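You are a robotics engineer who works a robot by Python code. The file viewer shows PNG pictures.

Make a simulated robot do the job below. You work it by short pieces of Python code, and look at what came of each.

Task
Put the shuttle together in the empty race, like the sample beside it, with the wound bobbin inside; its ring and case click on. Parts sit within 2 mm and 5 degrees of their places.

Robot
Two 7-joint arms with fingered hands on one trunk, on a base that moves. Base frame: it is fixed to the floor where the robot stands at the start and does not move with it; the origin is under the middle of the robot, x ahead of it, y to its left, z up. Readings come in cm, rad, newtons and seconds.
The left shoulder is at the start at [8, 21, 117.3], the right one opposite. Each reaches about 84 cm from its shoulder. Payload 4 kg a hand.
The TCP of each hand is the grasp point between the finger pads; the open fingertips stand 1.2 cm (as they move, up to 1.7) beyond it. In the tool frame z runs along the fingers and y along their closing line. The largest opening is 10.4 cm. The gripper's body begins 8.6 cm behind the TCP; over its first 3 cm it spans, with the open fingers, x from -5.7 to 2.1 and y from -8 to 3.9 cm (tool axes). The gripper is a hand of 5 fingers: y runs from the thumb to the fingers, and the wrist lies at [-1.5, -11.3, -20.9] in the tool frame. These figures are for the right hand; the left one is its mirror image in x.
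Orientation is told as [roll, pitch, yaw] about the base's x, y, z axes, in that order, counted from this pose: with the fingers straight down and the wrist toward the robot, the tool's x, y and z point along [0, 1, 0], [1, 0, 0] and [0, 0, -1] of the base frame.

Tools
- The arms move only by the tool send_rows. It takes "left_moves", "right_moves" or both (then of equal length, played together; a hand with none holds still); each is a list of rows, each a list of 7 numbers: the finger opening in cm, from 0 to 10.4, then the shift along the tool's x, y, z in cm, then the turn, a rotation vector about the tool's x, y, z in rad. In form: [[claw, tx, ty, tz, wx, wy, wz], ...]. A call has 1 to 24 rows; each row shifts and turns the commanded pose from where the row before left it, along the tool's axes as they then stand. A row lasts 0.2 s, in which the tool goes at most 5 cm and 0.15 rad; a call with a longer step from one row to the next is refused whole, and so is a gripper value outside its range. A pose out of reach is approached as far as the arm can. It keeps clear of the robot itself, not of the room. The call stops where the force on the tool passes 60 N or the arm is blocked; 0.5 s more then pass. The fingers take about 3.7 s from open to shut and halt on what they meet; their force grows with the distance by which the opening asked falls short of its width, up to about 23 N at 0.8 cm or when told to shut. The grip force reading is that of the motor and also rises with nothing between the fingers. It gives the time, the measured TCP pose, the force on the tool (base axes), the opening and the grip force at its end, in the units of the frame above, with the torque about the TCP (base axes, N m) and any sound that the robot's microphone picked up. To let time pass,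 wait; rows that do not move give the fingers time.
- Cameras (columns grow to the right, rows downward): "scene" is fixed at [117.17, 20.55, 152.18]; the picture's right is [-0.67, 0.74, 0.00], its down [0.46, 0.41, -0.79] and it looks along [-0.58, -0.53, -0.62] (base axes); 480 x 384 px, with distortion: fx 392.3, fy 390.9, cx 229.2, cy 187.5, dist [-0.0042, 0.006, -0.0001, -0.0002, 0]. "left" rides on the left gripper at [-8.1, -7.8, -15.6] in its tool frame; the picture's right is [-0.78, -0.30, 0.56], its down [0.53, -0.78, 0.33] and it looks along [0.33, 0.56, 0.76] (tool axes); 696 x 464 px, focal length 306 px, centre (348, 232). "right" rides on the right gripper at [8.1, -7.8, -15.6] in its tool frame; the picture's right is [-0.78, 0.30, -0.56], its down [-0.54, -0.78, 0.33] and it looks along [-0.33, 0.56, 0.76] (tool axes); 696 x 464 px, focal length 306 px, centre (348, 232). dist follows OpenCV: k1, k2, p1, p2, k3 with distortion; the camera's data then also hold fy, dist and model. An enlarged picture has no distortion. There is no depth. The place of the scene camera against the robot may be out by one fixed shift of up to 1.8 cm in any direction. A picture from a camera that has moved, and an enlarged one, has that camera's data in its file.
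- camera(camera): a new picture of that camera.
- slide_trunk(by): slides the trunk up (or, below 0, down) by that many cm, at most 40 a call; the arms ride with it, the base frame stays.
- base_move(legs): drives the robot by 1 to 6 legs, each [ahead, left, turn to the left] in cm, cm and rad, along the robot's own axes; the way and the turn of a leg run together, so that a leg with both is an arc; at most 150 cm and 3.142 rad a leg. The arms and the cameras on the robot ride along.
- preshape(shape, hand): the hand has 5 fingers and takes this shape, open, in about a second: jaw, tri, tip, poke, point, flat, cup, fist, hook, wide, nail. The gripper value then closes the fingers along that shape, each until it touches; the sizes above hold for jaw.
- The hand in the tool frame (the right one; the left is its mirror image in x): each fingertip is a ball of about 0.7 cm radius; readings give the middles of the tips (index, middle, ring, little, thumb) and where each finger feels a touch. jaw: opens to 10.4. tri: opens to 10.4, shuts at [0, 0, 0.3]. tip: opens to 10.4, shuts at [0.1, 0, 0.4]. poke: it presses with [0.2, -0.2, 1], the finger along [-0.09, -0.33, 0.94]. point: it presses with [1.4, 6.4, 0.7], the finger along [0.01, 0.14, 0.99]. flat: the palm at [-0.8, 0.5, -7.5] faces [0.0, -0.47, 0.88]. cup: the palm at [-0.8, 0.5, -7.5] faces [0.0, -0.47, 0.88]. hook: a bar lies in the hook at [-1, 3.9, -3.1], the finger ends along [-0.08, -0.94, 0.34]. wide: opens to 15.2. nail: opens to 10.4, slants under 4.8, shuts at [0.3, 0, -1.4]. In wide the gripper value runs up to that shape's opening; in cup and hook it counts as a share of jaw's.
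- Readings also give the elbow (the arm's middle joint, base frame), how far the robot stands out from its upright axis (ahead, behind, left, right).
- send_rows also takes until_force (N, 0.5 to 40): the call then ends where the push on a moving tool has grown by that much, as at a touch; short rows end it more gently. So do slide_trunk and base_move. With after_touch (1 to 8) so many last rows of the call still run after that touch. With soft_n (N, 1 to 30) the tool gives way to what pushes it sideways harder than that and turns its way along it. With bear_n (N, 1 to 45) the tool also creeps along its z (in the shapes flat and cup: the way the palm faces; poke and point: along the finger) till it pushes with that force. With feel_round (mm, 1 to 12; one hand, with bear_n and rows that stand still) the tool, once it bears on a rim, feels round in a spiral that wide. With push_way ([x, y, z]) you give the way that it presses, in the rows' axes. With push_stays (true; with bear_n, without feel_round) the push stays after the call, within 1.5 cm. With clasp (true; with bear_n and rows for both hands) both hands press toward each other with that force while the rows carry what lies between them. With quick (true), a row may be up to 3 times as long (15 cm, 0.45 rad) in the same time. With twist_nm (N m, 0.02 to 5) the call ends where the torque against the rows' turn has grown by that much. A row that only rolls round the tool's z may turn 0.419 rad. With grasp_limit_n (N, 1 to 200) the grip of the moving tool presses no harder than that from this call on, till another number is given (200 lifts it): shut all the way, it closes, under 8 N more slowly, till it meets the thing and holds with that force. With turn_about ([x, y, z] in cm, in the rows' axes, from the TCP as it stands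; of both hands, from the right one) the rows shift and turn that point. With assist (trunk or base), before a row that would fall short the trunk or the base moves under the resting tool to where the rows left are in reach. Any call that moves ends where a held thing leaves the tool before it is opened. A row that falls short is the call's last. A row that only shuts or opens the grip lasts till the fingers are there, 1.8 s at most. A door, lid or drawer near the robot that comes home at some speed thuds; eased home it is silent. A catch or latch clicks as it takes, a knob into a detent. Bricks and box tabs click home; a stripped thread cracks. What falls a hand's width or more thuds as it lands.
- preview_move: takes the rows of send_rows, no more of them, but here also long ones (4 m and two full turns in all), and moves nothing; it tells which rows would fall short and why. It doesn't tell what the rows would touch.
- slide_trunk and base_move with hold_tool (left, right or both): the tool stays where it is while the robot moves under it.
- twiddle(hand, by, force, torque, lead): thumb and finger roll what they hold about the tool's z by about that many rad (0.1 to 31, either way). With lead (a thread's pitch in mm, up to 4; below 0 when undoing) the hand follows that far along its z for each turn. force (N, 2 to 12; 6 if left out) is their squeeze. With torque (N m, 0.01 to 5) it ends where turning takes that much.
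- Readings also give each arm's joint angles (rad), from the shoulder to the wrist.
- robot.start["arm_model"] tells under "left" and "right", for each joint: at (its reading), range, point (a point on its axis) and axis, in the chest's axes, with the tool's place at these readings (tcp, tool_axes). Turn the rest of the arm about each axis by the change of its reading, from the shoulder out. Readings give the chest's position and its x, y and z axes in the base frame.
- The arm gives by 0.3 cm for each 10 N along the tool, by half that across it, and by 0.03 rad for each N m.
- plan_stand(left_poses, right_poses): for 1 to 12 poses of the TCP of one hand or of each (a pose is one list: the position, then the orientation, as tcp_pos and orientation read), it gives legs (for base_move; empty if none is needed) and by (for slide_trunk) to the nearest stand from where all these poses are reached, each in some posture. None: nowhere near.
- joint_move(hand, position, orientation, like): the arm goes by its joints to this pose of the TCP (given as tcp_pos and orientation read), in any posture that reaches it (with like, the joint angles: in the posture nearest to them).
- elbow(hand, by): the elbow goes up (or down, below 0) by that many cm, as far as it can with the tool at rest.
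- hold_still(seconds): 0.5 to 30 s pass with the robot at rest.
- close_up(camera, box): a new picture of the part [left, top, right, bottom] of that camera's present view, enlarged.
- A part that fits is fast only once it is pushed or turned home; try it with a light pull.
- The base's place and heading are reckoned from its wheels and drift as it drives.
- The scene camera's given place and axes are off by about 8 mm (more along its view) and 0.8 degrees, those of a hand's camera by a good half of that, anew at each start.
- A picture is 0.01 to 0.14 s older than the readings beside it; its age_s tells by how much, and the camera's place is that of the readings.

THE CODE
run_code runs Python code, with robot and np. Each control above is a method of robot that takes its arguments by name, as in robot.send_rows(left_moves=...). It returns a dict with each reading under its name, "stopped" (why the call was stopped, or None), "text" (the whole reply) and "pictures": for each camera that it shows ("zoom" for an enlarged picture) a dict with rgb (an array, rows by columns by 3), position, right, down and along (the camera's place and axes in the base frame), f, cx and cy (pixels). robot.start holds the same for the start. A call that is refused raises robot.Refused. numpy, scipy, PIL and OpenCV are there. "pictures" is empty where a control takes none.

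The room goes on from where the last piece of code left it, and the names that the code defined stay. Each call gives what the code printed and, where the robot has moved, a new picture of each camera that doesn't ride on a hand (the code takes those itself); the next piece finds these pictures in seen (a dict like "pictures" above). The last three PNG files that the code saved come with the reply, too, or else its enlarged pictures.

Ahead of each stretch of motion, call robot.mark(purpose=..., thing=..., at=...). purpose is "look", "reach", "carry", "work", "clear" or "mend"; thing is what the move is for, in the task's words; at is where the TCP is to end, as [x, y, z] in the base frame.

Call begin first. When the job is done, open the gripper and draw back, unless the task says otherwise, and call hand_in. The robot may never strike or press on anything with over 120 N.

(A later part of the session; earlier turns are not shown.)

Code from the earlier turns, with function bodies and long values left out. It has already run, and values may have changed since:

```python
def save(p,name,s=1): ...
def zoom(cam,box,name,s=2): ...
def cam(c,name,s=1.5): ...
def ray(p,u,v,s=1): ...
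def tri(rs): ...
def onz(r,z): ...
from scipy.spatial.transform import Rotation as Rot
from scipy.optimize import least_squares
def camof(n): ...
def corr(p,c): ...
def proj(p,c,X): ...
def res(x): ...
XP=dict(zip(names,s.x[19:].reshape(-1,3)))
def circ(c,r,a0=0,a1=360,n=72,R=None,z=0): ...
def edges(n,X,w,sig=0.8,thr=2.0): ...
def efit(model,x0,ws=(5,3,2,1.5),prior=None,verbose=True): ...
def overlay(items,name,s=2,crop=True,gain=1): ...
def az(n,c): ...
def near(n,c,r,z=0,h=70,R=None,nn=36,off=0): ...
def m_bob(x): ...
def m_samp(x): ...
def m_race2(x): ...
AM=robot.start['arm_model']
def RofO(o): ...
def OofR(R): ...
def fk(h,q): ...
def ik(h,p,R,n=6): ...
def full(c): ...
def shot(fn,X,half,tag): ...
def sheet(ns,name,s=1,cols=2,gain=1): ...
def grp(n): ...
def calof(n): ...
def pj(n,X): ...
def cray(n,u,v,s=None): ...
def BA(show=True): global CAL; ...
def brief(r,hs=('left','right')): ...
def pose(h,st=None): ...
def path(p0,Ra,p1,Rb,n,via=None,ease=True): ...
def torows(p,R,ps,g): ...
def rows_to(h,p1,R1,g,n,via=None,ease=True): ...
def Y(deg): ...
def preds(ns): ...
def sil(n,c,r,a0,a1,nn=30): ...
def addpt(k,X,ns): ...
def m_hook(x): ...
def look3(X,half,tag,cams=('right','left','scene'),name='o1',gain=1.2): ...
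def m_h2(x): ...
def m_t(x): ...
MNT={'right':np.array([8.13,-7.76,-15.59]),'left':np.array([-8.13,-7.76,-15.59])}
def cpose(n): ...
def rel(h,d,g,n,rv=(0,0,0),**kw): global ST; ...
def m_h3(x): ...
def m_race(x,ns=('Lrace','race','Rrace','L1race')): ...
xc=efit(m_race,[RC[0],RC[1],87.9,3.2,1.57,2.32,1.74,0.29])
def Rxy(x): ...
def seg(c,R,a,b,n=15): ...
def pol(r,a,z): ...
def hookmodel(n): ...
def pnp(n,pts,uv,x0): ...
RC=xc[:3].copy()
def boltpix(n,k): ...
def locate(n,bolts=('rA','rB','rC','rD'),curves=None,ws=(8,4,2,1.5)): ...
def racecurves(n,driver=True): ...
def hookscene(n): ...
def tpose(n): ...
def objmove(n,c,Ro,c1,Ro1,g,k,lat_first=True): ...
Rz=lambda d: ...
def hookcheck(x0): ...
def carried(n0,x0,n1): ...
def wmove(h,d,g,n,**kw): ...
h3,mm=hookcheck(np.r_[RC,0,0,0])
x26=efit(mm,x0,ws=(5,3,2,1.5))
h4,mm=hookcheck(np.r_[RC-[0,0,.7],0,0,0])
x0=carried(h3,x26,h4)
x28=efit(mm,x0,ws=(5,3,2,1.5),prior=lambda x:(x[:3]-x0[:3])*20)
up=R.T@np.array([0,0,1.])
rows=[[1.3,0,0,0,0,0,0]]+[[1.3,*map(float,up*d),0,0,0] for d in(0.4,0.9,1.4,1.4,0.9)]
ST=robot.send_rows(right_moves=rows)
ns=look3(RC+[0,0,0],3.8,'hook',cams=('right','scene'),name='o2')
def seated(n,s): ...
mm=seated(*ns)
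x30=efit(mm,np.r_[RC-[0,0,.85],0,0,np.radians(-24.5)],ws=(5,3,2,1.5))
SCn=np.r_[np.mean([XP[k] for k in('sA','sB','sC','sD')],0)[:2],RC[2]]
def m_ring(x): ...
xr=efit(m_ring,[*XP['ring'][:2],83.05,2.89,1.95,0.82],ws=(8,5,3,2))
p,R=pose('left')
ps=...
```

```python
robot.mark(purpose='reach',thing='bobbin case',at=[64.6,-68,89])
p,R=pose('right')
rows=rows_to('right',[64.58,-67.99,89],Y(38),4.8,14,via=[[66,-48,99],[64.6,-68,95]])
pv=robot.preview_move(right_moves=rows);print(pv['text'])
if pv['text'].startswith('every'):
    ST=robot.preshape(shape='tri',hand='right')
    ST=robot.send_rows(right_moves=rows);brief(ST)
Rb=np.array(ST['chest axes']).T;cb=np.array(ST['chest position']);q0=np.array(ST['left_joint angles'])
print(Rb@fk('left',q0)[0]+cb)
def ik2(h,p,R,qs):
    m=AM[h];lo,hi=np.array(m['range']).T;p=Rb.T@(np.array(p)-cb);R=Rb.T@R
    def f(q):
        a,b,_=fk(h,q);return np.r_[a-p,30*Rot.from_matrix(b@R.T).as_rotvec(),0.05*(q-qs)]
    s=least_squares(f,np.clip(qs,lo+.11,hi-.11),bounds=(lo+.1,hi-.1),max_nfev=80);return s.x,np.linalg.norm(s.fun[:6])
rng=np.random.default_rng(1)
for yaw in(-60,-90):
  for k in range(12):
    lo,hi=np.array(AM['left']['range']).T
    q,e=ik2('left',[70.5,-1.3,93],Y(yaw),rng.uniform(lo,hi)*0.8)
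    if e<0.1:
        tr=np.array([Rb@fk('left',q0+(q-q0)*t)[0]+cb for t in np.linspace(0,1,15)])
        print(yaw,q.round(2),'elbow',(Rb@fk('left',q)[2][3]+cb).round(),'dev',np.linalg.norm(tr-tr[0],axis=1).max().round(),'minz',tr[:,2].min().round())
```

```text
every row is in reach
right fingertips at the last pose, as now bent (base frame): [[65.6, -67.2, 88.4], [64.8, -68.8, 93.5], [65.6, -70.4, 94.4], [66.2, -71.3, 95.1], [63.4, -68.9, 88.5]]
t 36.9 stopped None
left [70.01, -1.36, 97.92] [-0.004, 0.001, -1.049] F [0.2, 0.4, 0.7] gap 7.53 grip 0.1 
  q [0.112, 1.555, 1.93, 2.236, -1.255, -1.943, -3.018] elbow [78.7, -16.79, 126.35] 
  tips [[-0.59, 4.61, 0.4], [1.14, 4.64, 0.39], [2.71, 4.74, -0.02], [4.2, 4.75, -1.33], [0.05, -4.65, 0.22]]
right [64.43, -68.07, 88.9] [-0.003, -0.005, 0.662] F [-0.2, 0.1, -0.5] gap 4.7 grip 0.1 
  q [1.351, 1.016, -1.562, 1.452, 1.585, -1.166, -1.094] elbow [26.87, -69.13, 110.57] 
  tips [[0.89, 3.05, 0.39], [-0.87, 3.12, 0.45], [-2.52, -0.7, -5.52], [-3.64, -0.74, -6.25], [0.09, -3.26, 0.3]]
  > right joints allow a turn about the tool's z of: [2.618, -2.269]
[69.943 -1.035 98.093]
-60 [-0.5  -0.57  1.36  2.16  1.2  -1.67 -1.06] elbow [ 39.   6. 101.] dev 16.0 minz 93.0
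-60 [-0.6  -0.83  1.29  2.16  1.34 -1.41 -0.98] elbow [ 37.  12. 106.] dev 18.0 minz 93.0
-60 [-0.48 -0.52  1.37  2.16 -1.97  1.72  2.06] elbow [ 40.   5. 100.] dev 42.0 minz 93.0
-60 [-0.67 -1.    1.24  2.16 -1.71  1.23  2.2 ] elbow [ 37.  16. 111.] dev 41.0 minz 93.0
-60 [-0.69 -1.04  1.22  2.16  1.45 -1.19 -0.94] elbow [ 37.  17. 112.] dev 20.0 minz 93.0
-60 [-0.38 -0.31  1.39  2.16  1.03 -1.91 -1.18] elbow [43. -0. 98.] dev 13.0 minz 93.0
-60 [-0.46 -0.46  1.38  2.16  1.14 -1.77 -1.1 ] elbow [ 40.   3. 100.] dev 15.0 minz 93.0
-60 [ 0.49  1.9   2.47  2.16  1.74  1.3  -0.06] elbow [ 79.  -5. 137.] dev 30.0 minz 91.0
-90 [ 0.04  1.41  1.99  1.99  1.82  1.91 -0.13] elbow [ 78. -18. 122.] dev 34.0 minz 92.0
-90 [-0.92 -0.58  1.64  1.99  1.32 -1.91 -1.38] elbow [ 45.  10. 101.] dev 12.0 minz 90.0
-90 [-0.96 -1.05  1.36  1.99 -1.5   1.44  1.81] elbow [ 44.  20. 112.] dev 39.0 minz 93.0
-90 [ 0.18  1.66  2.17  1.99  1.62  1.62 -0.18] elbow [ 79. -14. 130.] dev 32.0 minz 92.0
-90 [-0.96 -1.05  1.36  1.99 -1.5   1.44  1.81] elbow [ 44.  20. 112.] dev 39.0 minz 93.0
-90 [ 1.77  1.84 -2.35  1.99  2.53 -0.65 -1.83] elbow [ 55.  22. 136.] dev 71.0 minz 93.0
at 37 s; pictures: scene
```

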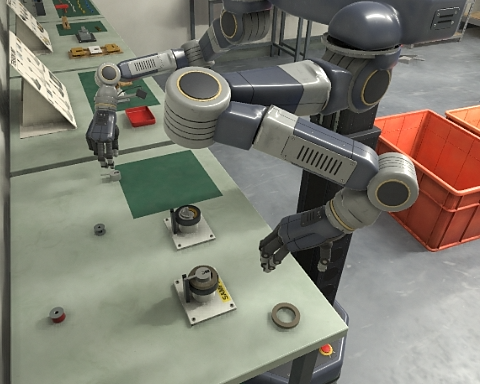

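```python
q,e=ik2('left',[70.5,-1.3,91],Y(-72),np.array([-0.6,-0.5,1.4,2.07,1.2,-1.7,-1.2]));print(q,e)
ft=np.array(ST['left_fingertips'])
for t in np.linspace(0,1,11):
    a,R,pts=fk('left',q0+(q-q0)*t);W=lambda x:(Rb@x+cb)
    tp=np.array([W(a+R@f) for f in ft])
    print(W(a).round(),'lowest tip',tp[tp[:,2].argmin()].round(),'elbow',W(pts[3]).round(),'wrist',W(pts[5]).round(),'cam',W(a+R@MNT['left']).round())
```

```text
[-0.606 -0.543  1.402  2.05   1.212 -1.735 -1.252] 1.0109335975447652e-05
[70. -1. 98.] lowest tip [72. -5. 98.] elbow [ 79. -16. 127.] wrist [ 66.  10. 119.] cam [ 59.   2. 114.]
[70.  3. 95.] lowest tip [73. -1. 94.] elbow [ 77. -18. 120.] wrist [ 66.  10. 118.] cam [ 60.   2. 112.]
[71.  7. 94.] lowest tip [74.  3. 92.] elbow [ 75. -19. 114.] wrist [ 66.  10. 117.] cam [ 61.   3. 109.]
[73. 10. 93.] lowest tip [75.  6. 91.] elbow [ 71. -19. 109.] wrist [ 67.   9. 116.] cam [ 62.   3. 108.]
[75. 11. 93.] lowest tip [77.  8. 91.] elbow [ 66. -18. 104.] wrist [ 67.   9. 115.] cam [ 63.   4. 106.]
[77. 11. 93.] lowest tip [79.  8. 91.] elbow [ 61. -16. 100.] wrist [ 67.   9. 115.] cam [ 63.   4. 105.]
[78.  9. 93.] lowest tip [81.  6. 91.] elbow [ 56. -13.  98.] wrist [ 68.   9. 114.] cam [ 64.   4. 104.]
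[78.  7. 92.] lowest tip [81.  3. 91.] elbow [51. -9. 96.] wrist [ 68.   9. 113.] cam [ 64.   4. 104.]
[77.  4. 91.] lowest tip [79. -0. 90.] elbow [47. -4. 97.] wrist [ 68.   9. 113.] cam [ 63.   4. 104.]
[74.  1. 91.] lowest tip [76. -4. 90.] elbow [43.  1. 98.] wrist [ 68.   9. 112.] cam [ 62.   3. 105.]
[70. -1. 91.] lowest tip [71. -6. 91.] elbow [ 41.   7. 101.] wrist [ 68.  10. 112.] cam [ 60.   4. 107.]
at 37 s; pictures: none, as the robot has not moved
```

```python
robot.mark(purpose='reach',thing='ring',at=[70.55,-1.3,83.2])
ST=robot.preshape(shape='tri',hand='left')
ST=robot.joint_move(hand='left',position=[70.5,-1.3,91],orientation=[0,0,float(np.radians(-72))],like=q.tolist());brief(ST)
ns=look3(XP['ring']+[0,0,1],5,'ring',cams=('left','scene'))
```

```text
t 42.4 stopped None
left [70.49, -1.41, 91.01] [0.0, 0.0, -1.262] F [0.8, 0.5, -0.3] gap 10.32 grip 0.1 
  q [-0.616, -0.552, 1.41, 2.044, 1.223, -1.733, -1.257] elbow [40.44, 6.7, 100.68] 
  tips [[-0.88, 5.75, 0.34], [0.91, 5.77, 0.4], [2.48, -0.73, -5.49], [3.58, -0.76, -6.13], [-0.01, -6.01, 0.19]]
right [64.46, -68.06, 88.92] [-0.003, -0.005, 0.662] F [-0.9, -0.2, -0.9] gap 4.7 grip 0.0 
  q [1.346, 1.014, -1.562, 1.447, 1.585, -1.164, -1.094] elbow [27.0, -69.22, 110.41] 
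  tips [[0.89, 3.05, 0.39], [-0.87, 3.12, 0.45], [-2.52, -0.7, -5.52], [-3.64, -0.74, -6.25], [0.09, -3.26, 0.3]]
['L32ring', 's33ring']
at 42 s; pictures: scene, o1.png
```

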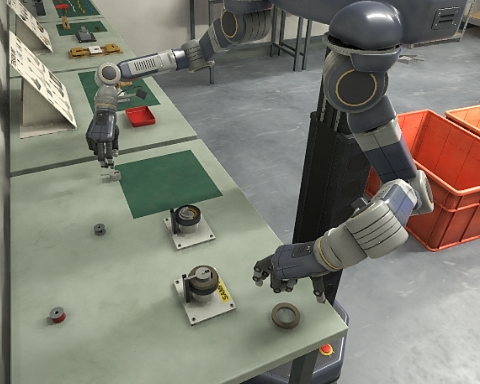

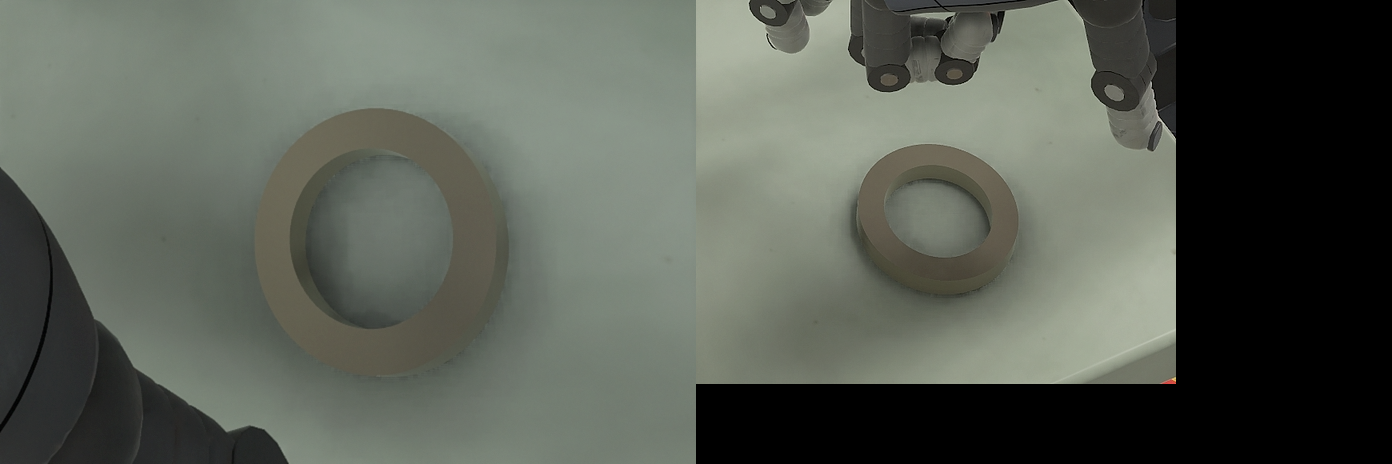

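```python
locate('L32ring',bolts=('sA','sB','sD'))
RD=dict(ro=2.897,ri=1.96,h=0.815)
def ringmodel(ns,tilt=False):
    def m(x):
        c=x[:3];R=Rxy(np.r_[x,0]) if tilt else None;o=[]
        for n in ns: o+=[(n,circ(c,RD['ro'],R=R)),(n,circ(c,RD['ri'],R=R))]
        return o
    return m
x=efit(ringmodel(ns),[70.58,-1.27,82.95],ws=(10,5,3,2));p,R=tpose('L32ring');print(p)
Rg=Y(-72)@Rot.from_rotvec([-0.018,0,0]).as_matrix()
pg=np.r_[x[:2],83.75]-Y(-72)@[0,-0.1,0]
rows=torows(p,R,path(p,R,pg,Rg,7),7.0)
ST=robot.send_rows(left_moves=rows);brief(ST,['left'])
ns=look3(XP['ring'],5,'ring',cams=('left','scene'))
```

```text
located L32 ['sA', 'sB'] shift [ 0.088  0.003 -0.103] rot [-0.001 -0.     0.   ] res [-0.1 -0.5  0.   0.7]
fit [70.569 -1.321 82.892] med 0.27 n 274
[70.593 -1.39  91.031]
t 44.2 stopped None
left [70.56, -1.31, 83.58] [-0.005, -0.016, -1.252] F [-0.5, 0.4, 0.1] gap 7.14 grip 0.2 
  q [-0.461, -0.532, 1.169, 1.864, 1.147, -1.552, -1.447] elbow [38.59, 5.25, 100.54] 
  tips [[-0.93, 4.2, 0.43], [0.91, 4.26, 0.38], [2.53, -0.66, -5.56], [3.58, -0.76, -6.13], [0.03, -4.33, 0.34]]
  > left joints allow a turn about the tool's z of: [2.967, -1.047]
['L34ring', 's35ring']
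at 44 s; pictures: scene, o1.png
```

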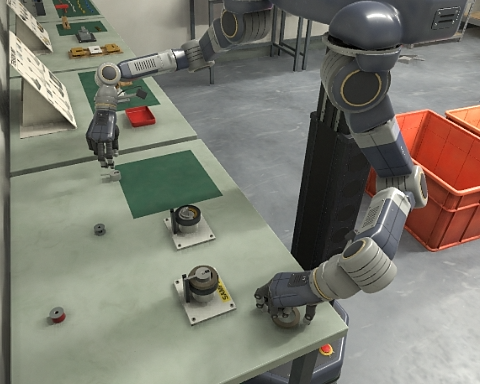

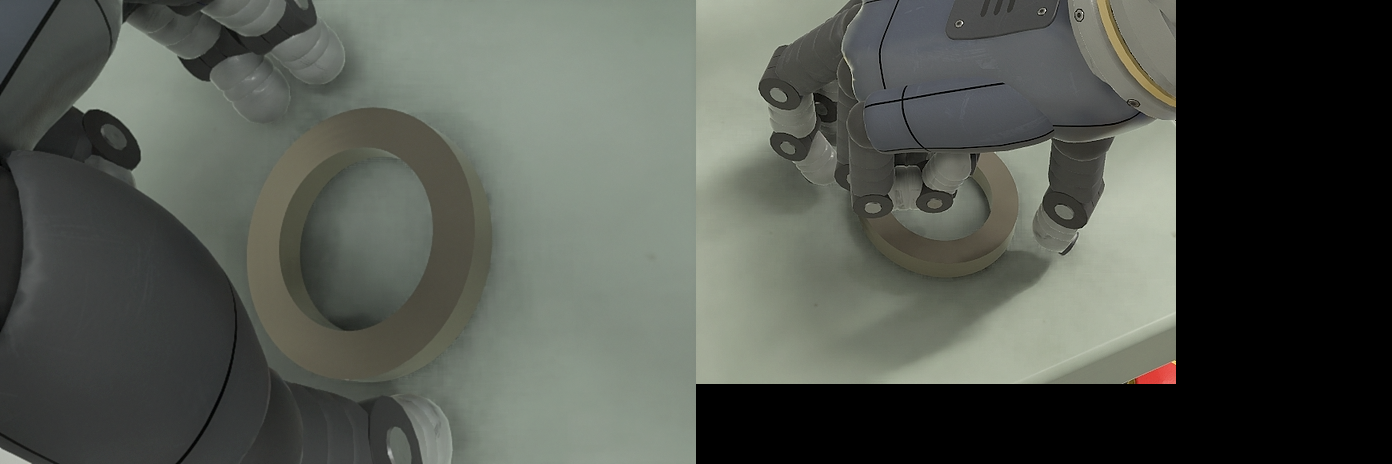

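```python
def rm(x): return [('L34ring',circ(x[:3],RD['ro'])),('L34ring',circ(x[:3],RD['ri']))]
x=efit(rm,[70.57,-1.32,82.9],ws=(10,5,3,2));p,R=cpose('L34');d=R.T@(x-p);print(d)
rel('left',[float(np.clip(d[0],-.3,.3)),0,0.6],7.0,4,until_force=2.5)
```

```text
fit [70.47  -1.199 82.896] med 0.01 n 144
[-0.109 -0.052  0.748]
t 45.8 stopped stopped in row 4 (left hand): the force on the tool changed by as much as was asked; the commanded pose now lies on the row's line, as far along as the tool got
left [70.51, -1.4, 83.27] [-0.005, -0.016, -1.252] F [0.2, 0.5, 0.4] gap 6.79 grip 0.0 
  q [-0.449, -0.534, 1.147, 1.855, 1.141, -1.536, -1.456] elbow [39.07, 5.06, 101.06] 
  tips [[-0.84, 4.14, 0.43], [0.91, 4.26, 0.38], [2.53, -0.66, -5.56], [3.58, -0.76, -6.13], [0.03, -4.33, 0.34]]
  > left joints allow a turn about the tool's z of: [2.967, -1.047]
  > stopped in row 4 (left hand): the force on the tool changed by as much as was asked; the commanded pose now lies on the row's line, as far along as the tool got
at 46 s; pictures: scene
```

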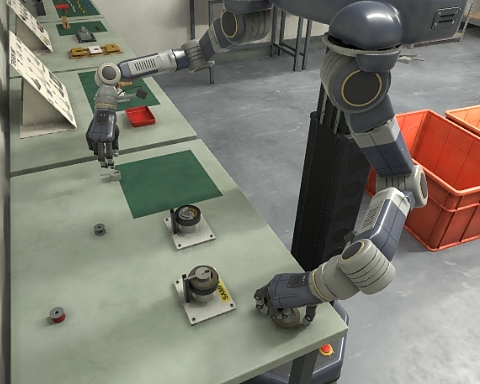

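```python
ST=robot.send_rows(left_moves=[[0,0,0,0,0,0,0]]*3,grasp_limit_n=8,bear_n=2);brief(ST,['left'])
ns=look3(XP['ring'],5,'ring',cams=('left','scene'))
```

```text
t 47.9 stopped None
left [70.52, -1.41, 83.3] [-0.003, -0.014, -1.252] F [0.4, 1.2, 0.1] gap 5.13 grip 8.3 
  q [-0.45, -0.534, 1.147, 1.857, 1.14, -1.536, -1.454] elbow [39.07, 5.06, 101.06] 
  tips [[-0.88, 3.26, 0.4], [0.86, 3.26, 0.34], [2.47, -0.63, -6.46], [3.71, -0.66, -6.86], [-0.03, -3.37, 0.27]]
  > left_mean force: [-0.04, -0.26, 2.04]
  > left_touch: [[-0.74, 2.66, 0.36], [0.82, 2.77, 0.43], -, -, [-0.12, -2.95, 0.51]]
  > right_mean force: [0.11, 0.13, -0.35]
  > left joints allow a turn about the tool's z of: [2.967, -1.047]
['L36ring', 's37ring']
at 48 s; pictures: scene, o1.png
```

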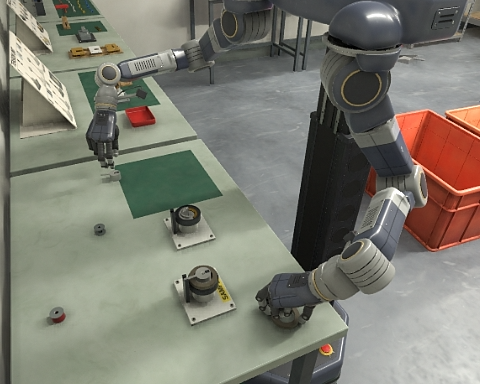

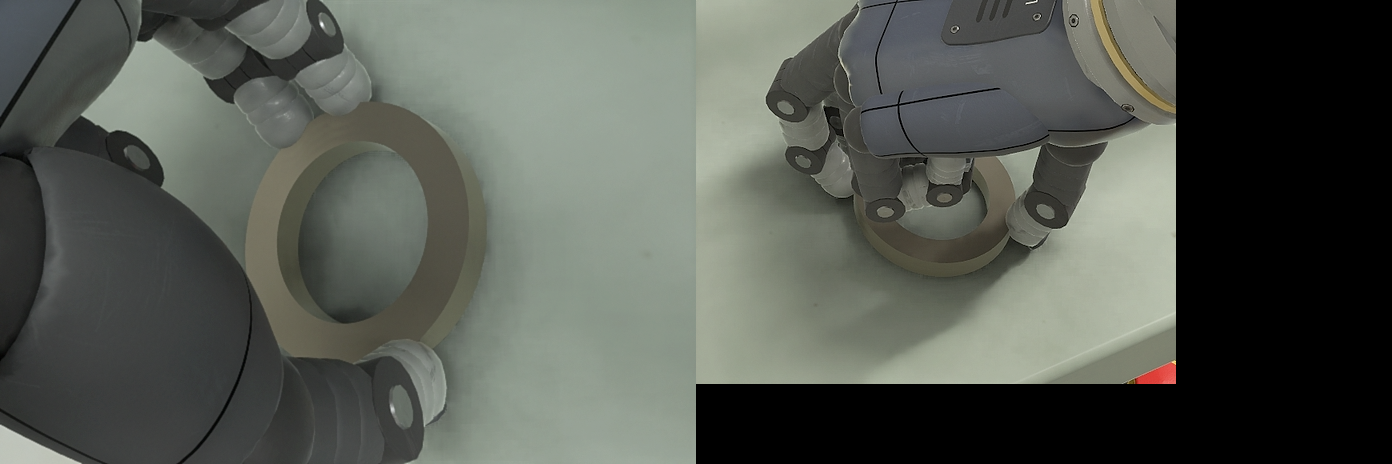

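```python
robot.mark(purpose='carry',thing='ring',at=[65.7,-34.9,89.1])
R=pose('left')[1];up=R.T@np.array([0,0,1.])
ST=robot.send_rows(left_moves=[[0,*map(float,up*d),0,0,0] for d in(0.3,0.6,0.8,0.8)]);brief(ST,['left'])
ns=look3(pose('left')[0]-[0,0,.5],4.5,'ring',cams=('left','scene'),name='o2')
def ringin(n,yaw):
    def m(x):
        c=x[:3];R=Rxy(np.r_[x[:5],0])
        return [(n,circ(c,RD['ri'],R=R)),(n,circ(c,RD['ro'],yaw-150,yaw-35,40,R)),(n,circ(c,RD['ro'],yaw+35,yaw+85,20,R))]
    return m
mm=ringin(ns[0],-72);xg=efit(mm,np.r_[cpose(ns[0])[0]+[0,0,-.45],0,0],ws=(12,8,4,2));overlay(mm(xg),'o1')
pc,Rc=cpose(ns[0]);print(Rc.T@(xg[:3]-pc),np.degrees(xg[3:]));ng=ns[0]
```

```text
t 49.1 stopped None
left [70.46, -1.26, 85.69] [-0.005, -0.016, -1.252] F [-0.1, 0.9, -0.5] gap 5.06 grip 7.7 
  q [-0.478, -0.538, 1.213, 1.918, 1.161, -1.6, -1.401] elbow [39.04, 5.38, 101.07] 
  tips [[-0.88, 3.26, 0.4], [0.86, 3.26, 0.34], [2.49, -0.43, -6.56], [3.7, -0.62, -7.08], [-0.03, -3.37, 0.27]]
  > left_touch: [[-0.68, 2.7, 0.33], [0.76, 2.77, 0.36], -, -, [-0.08, -2.84, 0.37]]
  > left joints allow a turn about the tool's z of: [2.967, -1.047]
['L38ring', 's39ring']
fit [70.537 -1.289 85.283 -0.    -0.012] med 0.01 n 130
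[ 0.02  -0.039  0.296] [-0.011 -0.683]
at 49 s; pictures: scene, o2.png, o1.png
```

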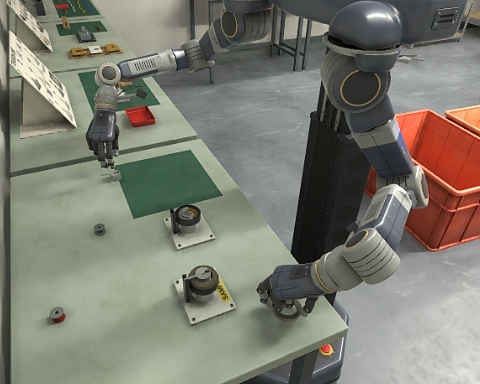

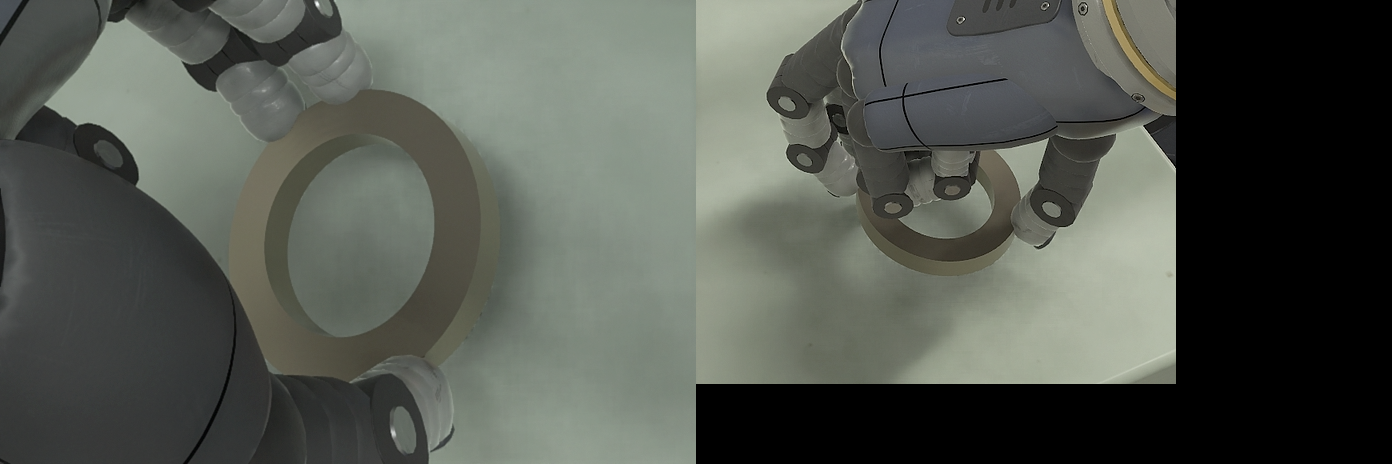

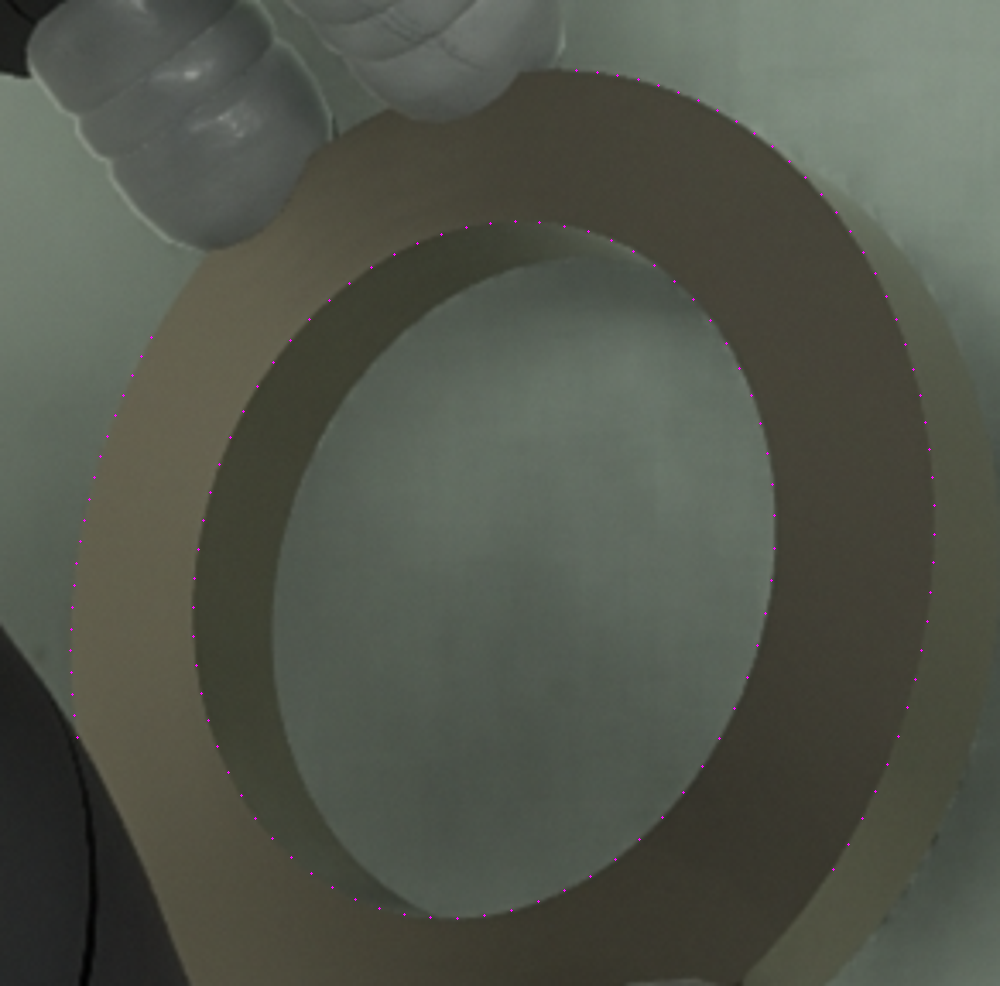

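```python
t_o=Rc.T@(xg[:3]-pc);R_o=Rc.T@Rxy(np.r_[xg,0])
Rt=Rz(-22)@R_o.T;pt=RC+[0,0,2.1]-Rt@t_o;print(pt,OofR(Rt))
p=(pc+pose('left')[0])/2
ps=path(p,Rc,pt,Rt,18,[p+[-1,0,13],pt+[0,0,7],pt+[0,0,5]]);print(np.array([a for a,_ in ps]))
rows=torows(p,Rc,ps,0);pv=robot.preview_move(left_moves=rows);print(pv['text'])
if pv['text'].startswith('every'):
    ST=robot.send_rows(left_moves=rows);brief(ST,['left'])
    ns=look3(RC+[0,0,.8],4.5,'ring',cams=('left','scene'),name='o2')
```

```text
[ 65.684 -34.913  90.301] [-0.015 -0.013 -1.637]
[[ 70.388  -1.41   86.852]
 [ 70.208  -1.931  88.393]
 [ 69.939  -3.114  90.096]
 [ 69.571  -5.144  91.788]
 [ 69.11   -8.071  93.311]
 [ 68.577 -11.775  94.541]
 [ 68.008 -15.983  95.403]
 [ 67.448 -20.323  95.872]
 [ 66.938 -24.407  95.968]
 [ 66.51  -27.917  95.74 ]
 [ 66.181 -30.662  95.255]
 [ 65.953 -32.6    94.587]
 [ 65.811 -33.817  93.805]
 [ 65.734 -34.48   92.976]
 [ 65.699 -34.782  92.159]
 [ 65.687 -34.887  91.411]
 [ 65.684 -34.911  90.778]
 [ 65.684 -34.913  90.301]]
every row is in reach
left fingertips at the last pose, as now bent (base frame): [[64.6, -38.1, 89.9], [66.4, -38.3, 89.9], [68.4, -34.7, 96.8], [69.6, -34.5, 97.3], [66.0, -31.6, 89.9]]
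t 53.1 stopped None
left [65.65, -34.97, 90.17] [-0.013, -0.011, -1.635] F [0.0, 1.0, -0.8] gap 5.07 grip 8.0 
  q [-1.056, 0.024, 0.695, 1.995, 0.475, -1.56, -0.754] elbow [49.08, -5.35, 96.39] 
  tips [[-0.88, 3.26, 0.4], [0.86, 3.26, 0.34], [2.49, -0.43, -6.56], [3.7, -0.62, -7.08], [-0.03, -3.37, 0.27]]
  > left_touch: [[-0.68, 2.71, 0.43], [0.83, 2.82, 0.34], -, -, [-0.03, -2.79, 0.27]]
  > left joints allow a turn about the tool's z of: [0.698, -4.363]
['L40ring', 's41ring']
at 53 s; pictures: scene, o2.png
```

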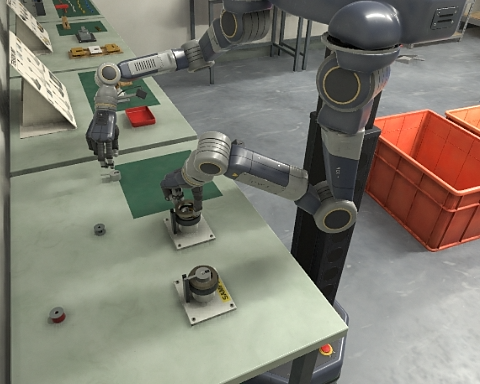

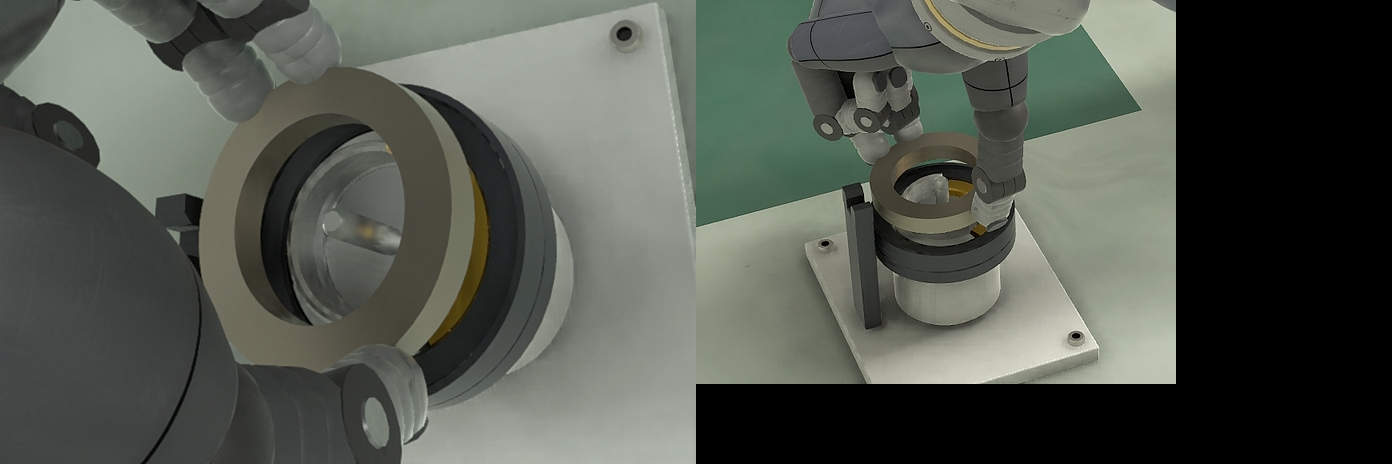

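```python
def lcurves(n): return [near(n,RC,xc[3],-xc[4],45,off=25)[1],near(n,RC,xc[3],0,45,off=25)[1]]
def ringcheck(ns,n0,x0):
    locate(ns[0],bolts=('rA','rB'),curves=lcurves(ns[0]))
    x1=carried(n0,np.r_[x0,0],ns[0])[:5];print('carried',x1[:3]-RC,np.degrees(x1[3:]))
    def mm(x):
        R=Rxy(np.r_[x,0]);return ringin(ns[0],-94)(x)+[(ns[1],circ(x[:3],RD['ro'],-50,65,50,R)),(ns[1],circ(x[:3],RD['ri'],-60,70,40,R)),(ns[1],circ(x[:3],RD['ro'],-10,65,30,R,-RD['h']))]
    x=efit(mm,x1,ws=(5,3,2,1.5));overlay(mm(x)+[(ns[0],X) for X in lcurves(ns[0])]+[(ns[0],circ(x30[:3]+Rxy(x30)@[0,0,2.49],.175,n=16))],'o1');print(x[:3]-RC,np.degrees(x[3:]));return x
x40=ringcheck(ns,ng,xg);n40=ns[0]
```

```text
located L40 ['rA', 'rB'] shift [0.063 0.065 0.056] rot [-0.001 -0.     0.001] res [-0.   0.3 -0.1  0.2]
carried [ 0.113 -0.106  1.977] [ 0.167 -0.214]
fit [ 65.834 -35.     89.844   0.009   0.052] med 0.01 n 249
[ 0.132 -0.121  1.94 ] [0.524 2.977]
at 53 s; pictures: o1.png
```

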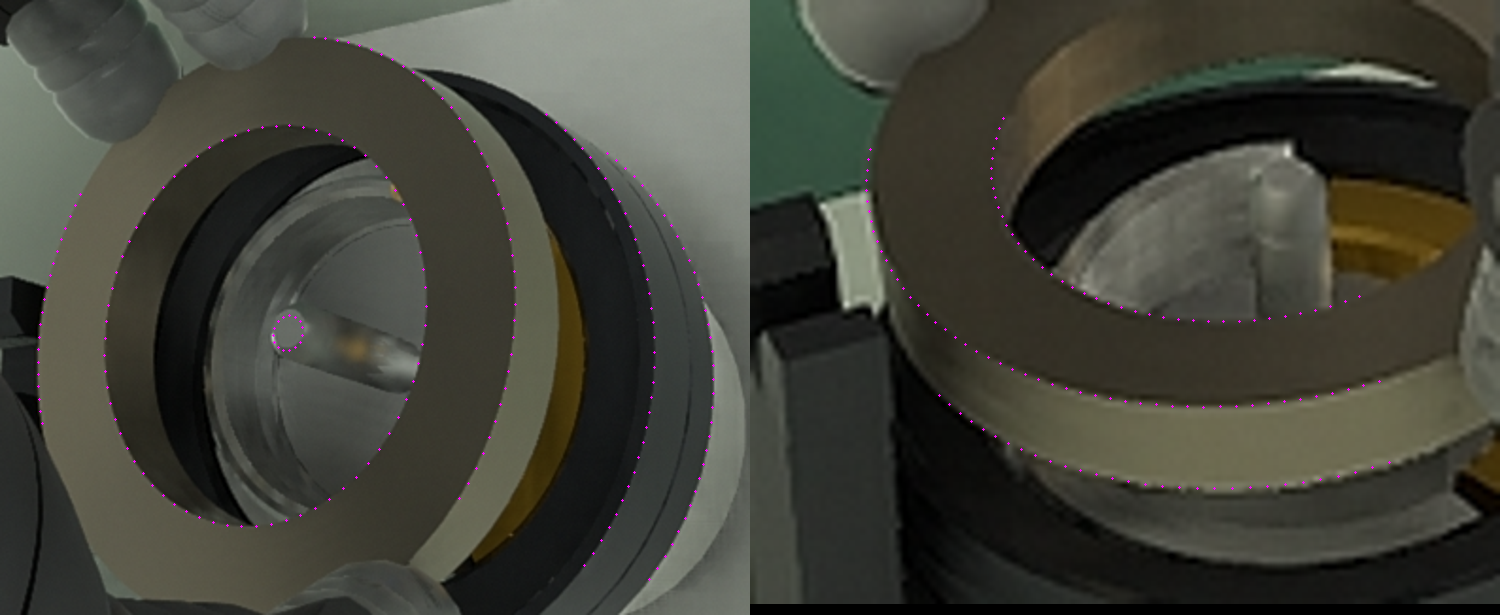

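```python
rows,p1=objmove(n40,x40[:3],Rxy(np.r_[x40,0]),RC+[0,0,1.33],np.eye(3),0,3)
ST=robot.send_rows(left_moves=rows);brief(ST,['left'])
ns=look3(RC+[0,0,.8],4.5,'ring',cams=('left','scene'),name='o2')
x42=ringcheck(ns,n40,x40);n42=ns[0]
```

```text
t 54.6 stopped None
left [65.65, -34.97, 89.61] [0.04, -0.016, -1.634] F [0.3, -0.4, -0.5] gap 5.07 grip 8.3 
  q [-1.08, -0.037, 0.665, 2.014, 0.459, -1.473, -0.742] elbow [48.96, -3.22, 96.21] 
  tips [[-0.88, 3.26, 0.4], [0.86, 3.26, 0.34], [2.49, -0.43, -6.56], [3.7, -0.62, -7.08], [-0.03, -3.37, 0.27]]
  > left_touch: [[-0.67, 2.68, 0.36], [0.74, 2.78, 0.44], -, -, [-0.03, -2.81, 0.3]]
  > left joints allow a turn about the tool's z of: [0.698, -4.363]
['L42ring', 's43ring']
located L42 ['rA', 'rB'] shift [-0.001  0.016 -0.017] rot [-0. -0.  0.] res [ 0.1  0.1 -0.2  0.2]
carried [ 0.021 -0.049  1.326] [-0.055 -0.029]
fit [ 65.725 -34.933  89.224   0.001  -0.002] med 0.01 n 250
[ 0.023 -0.054  1.32 ] [ 0.066 -0.125]
at 55 s; pictures: scene, o2.png, o1.png
```

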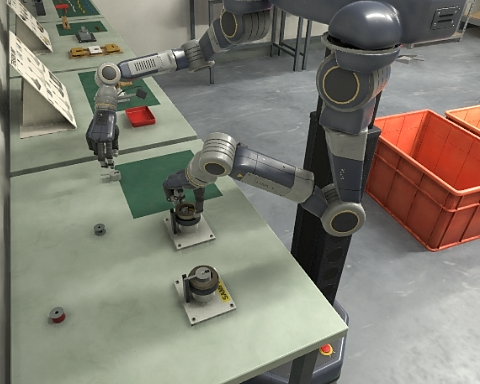

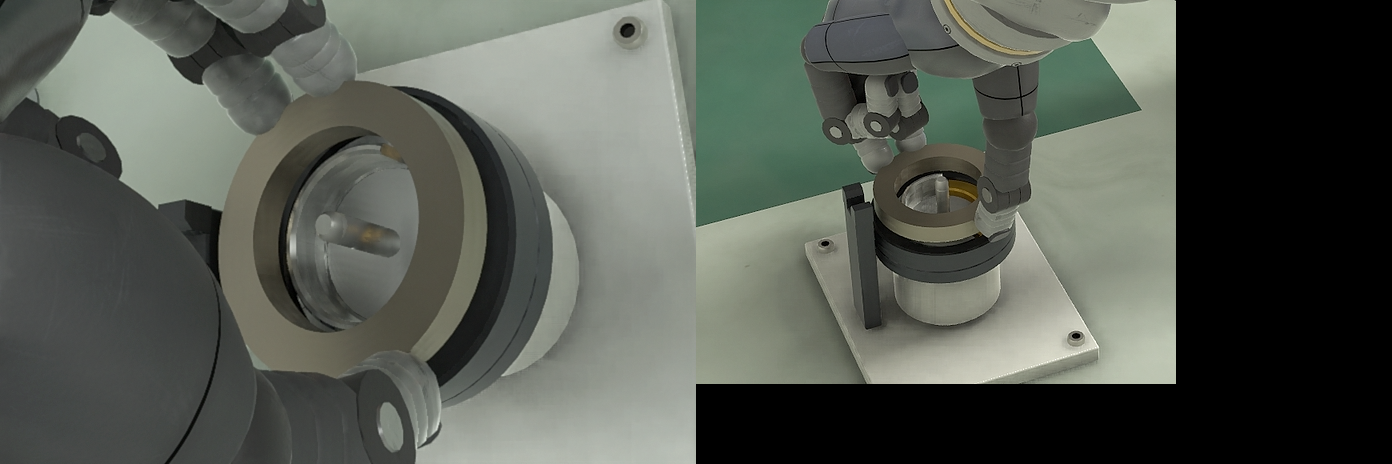

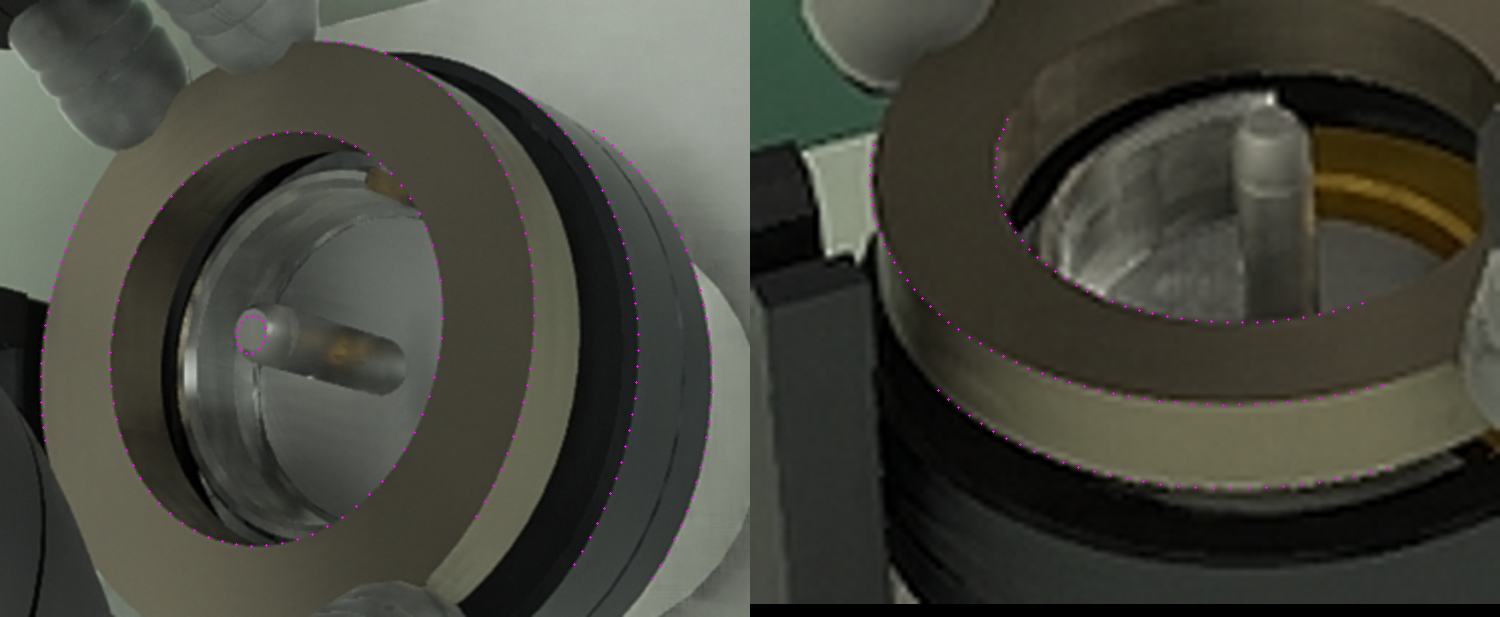

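```python
wmove('left',[-0.02,0.05,-0.75],0,4,until_force=4)
ns=look3(RC+[0,0,.8],4.5,'ring',cams=('left','scene'),name='o2')
x44=ringcheck(ns,n42,x42);n44=ns[0]
def m_samp(x):
    c=SCn;o=[]
    for n in('Lsample','sample','Rsample','L3samp'):
        o+=[near(n,c,RD['ro'],x[0],70),near(n,c,RD['ri'],x[0],60),(n,circ(c,x[2],z=x[1]))]
    return o
xs=efit(m_samp,[0.7,1.57,1.57])
```

```text
t 55.7 stopped None
left [65.71, -34.78, 88.97] [0.04, -0.018, -1.634] F [-0.5, 0.3, 1.6] gap 5.07 grip 8.0 
  q [-1.08, -0.052, 0.661, 2.005, 0.468, -1.449, -0.745] elbow [49.09, -3.21, 96.39] 
  tips [[-0.88, 3.26, 0.4], [0.86, 3.26, 0.34], [2.49, -0.43, -6.56], [3.7, -0.62, -7.08], [-0.03, -3.37, 0.27]]
  > left_touch: [[-0.72, 2.64, 0.44], [0.7, 2.79, 0.46], -, -, [0.07, -2.83, 0.29]]
  > left joints allow a turn about the tool's z of: [0.873, -2.094]
['L44ring', 's45ring']
located L44 ['rA', 'rB'] shift [-0.039 -0.05  -0.037] rot [-0.  0.  0.] res [-0.   0.1 -0.2  0.4]
carried [0.018 0.008 0.788] [-0.035 -0.08 ]
fit [ 65.721 -34.876  88.731  -0.001  -0.004] med 0.04 n 243
[0.018 0.003 0.826] [-0.043 -0.243]
fit [0.725 1.579 1.576] med 0.26 n 556
at 56 s; pictures: scene, o2.png, o1.png
```

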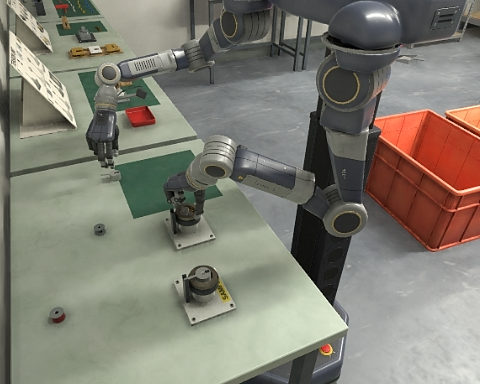

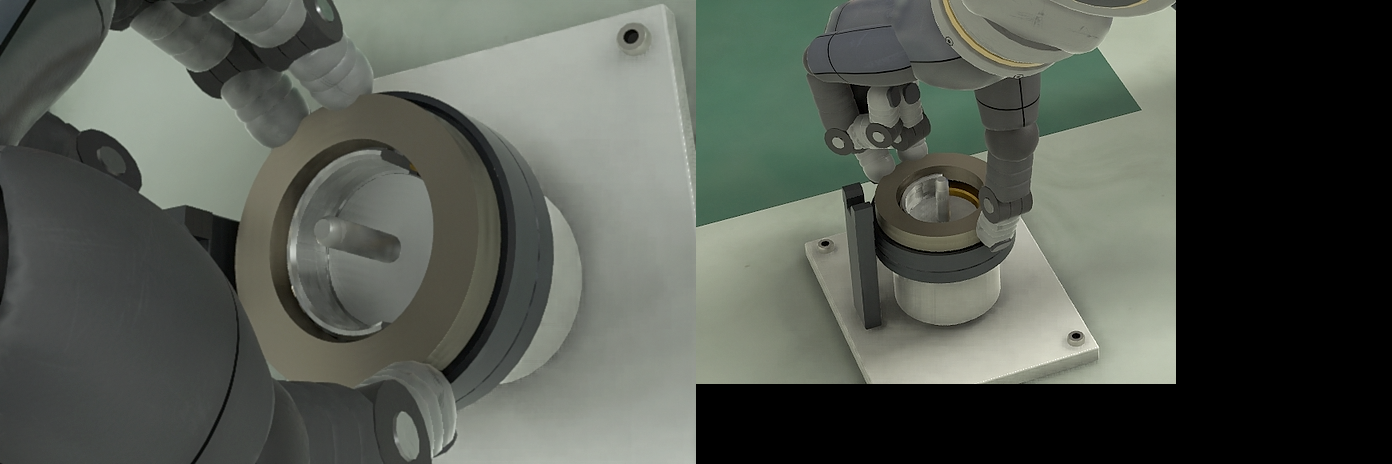

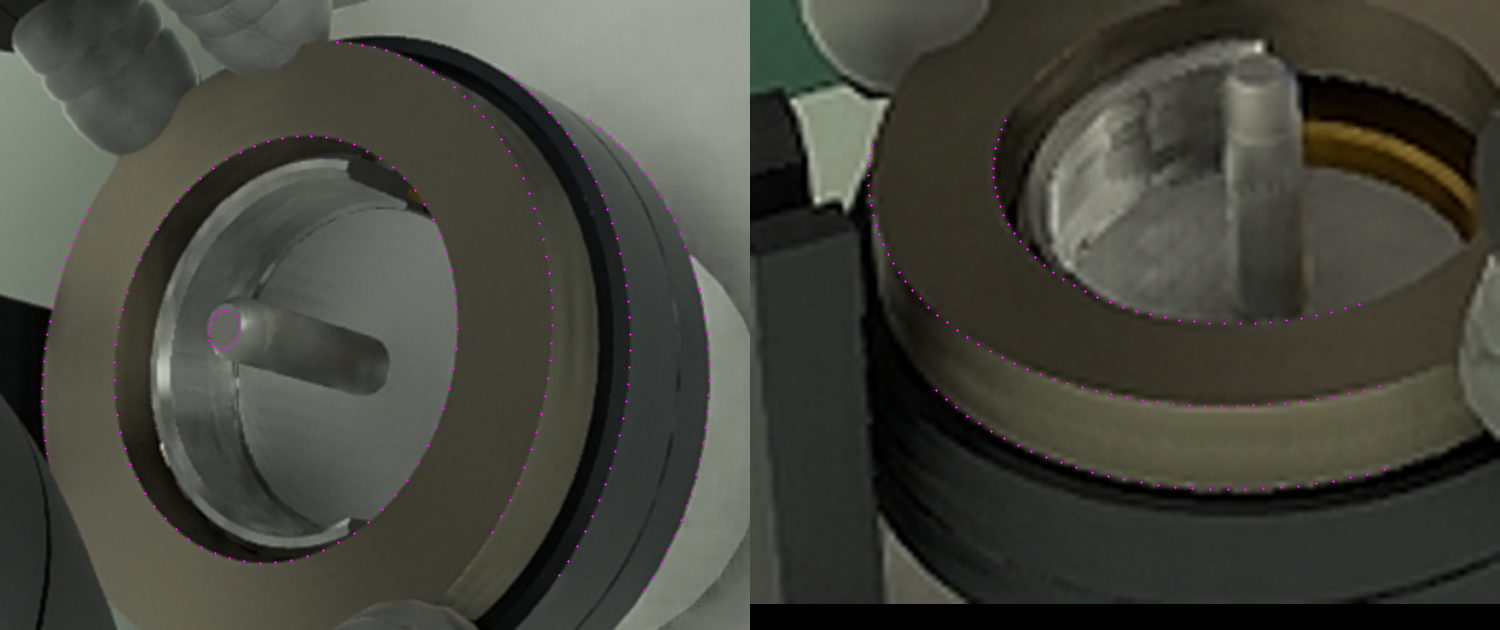

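```python
robot.mark(purpose='work',thing='ring',at=[65.7,-34.85,88.8])
wmove('left',[0,0,-0.75],0,6,until_force=18,grasp_limit_n=14)
ns=look3(RC+[0,0,.8],4.5,'ring',cams=('left','scene'),name='o2')
x46=ringcheck(ns,n44,x44);n46=ns[0]
```

```text
t 57.1 stopped None
left [65.72, -34.84, 88.86] [0.043, -0.025, -1.636] F [0.4, 0.4, 14.1] gap 4.93 grip 13.9 
  q [-1.079, -0.063, 0.658, 2.0, 0.475, -1.429, -0.747] elbow [49.31, -2.29, 96.7] 
  tips [[-0.88, 3.26, 0.4], [0.86, 3.26, 0.34], [2.49, -0.43, -6.56], [3.7, -0.62, -7.08], [-0.03, -3.35, 0.33]]
  > left_touch: [[-0.74, 2.78, 0.49], [0.82, 2.85, 0.37], -, -, [0.01, -2.96, 0.42]]
  > left joints allow a turn about the tool's z of: [0.873, -2.094]
  > heard: snap
['L46ring', 's47ring']
located L46 ['rA', 'rB'] shift [ 0.102 -0.041  0.006] rot [-0.    -0.001  0.   ] res [-0.1  0.1 -0.3  0.2]
carried [0.012 0.016 0.611] [-0.334 -0.434]
fit [ 65.699 -34.875  88.626  -0.003  -0.001] med 0.21 n 240
[-0.003  0.004  0.722] [-0.181 -0.083]
at 57 s; pictures: scene, o2.png, o1.png
```

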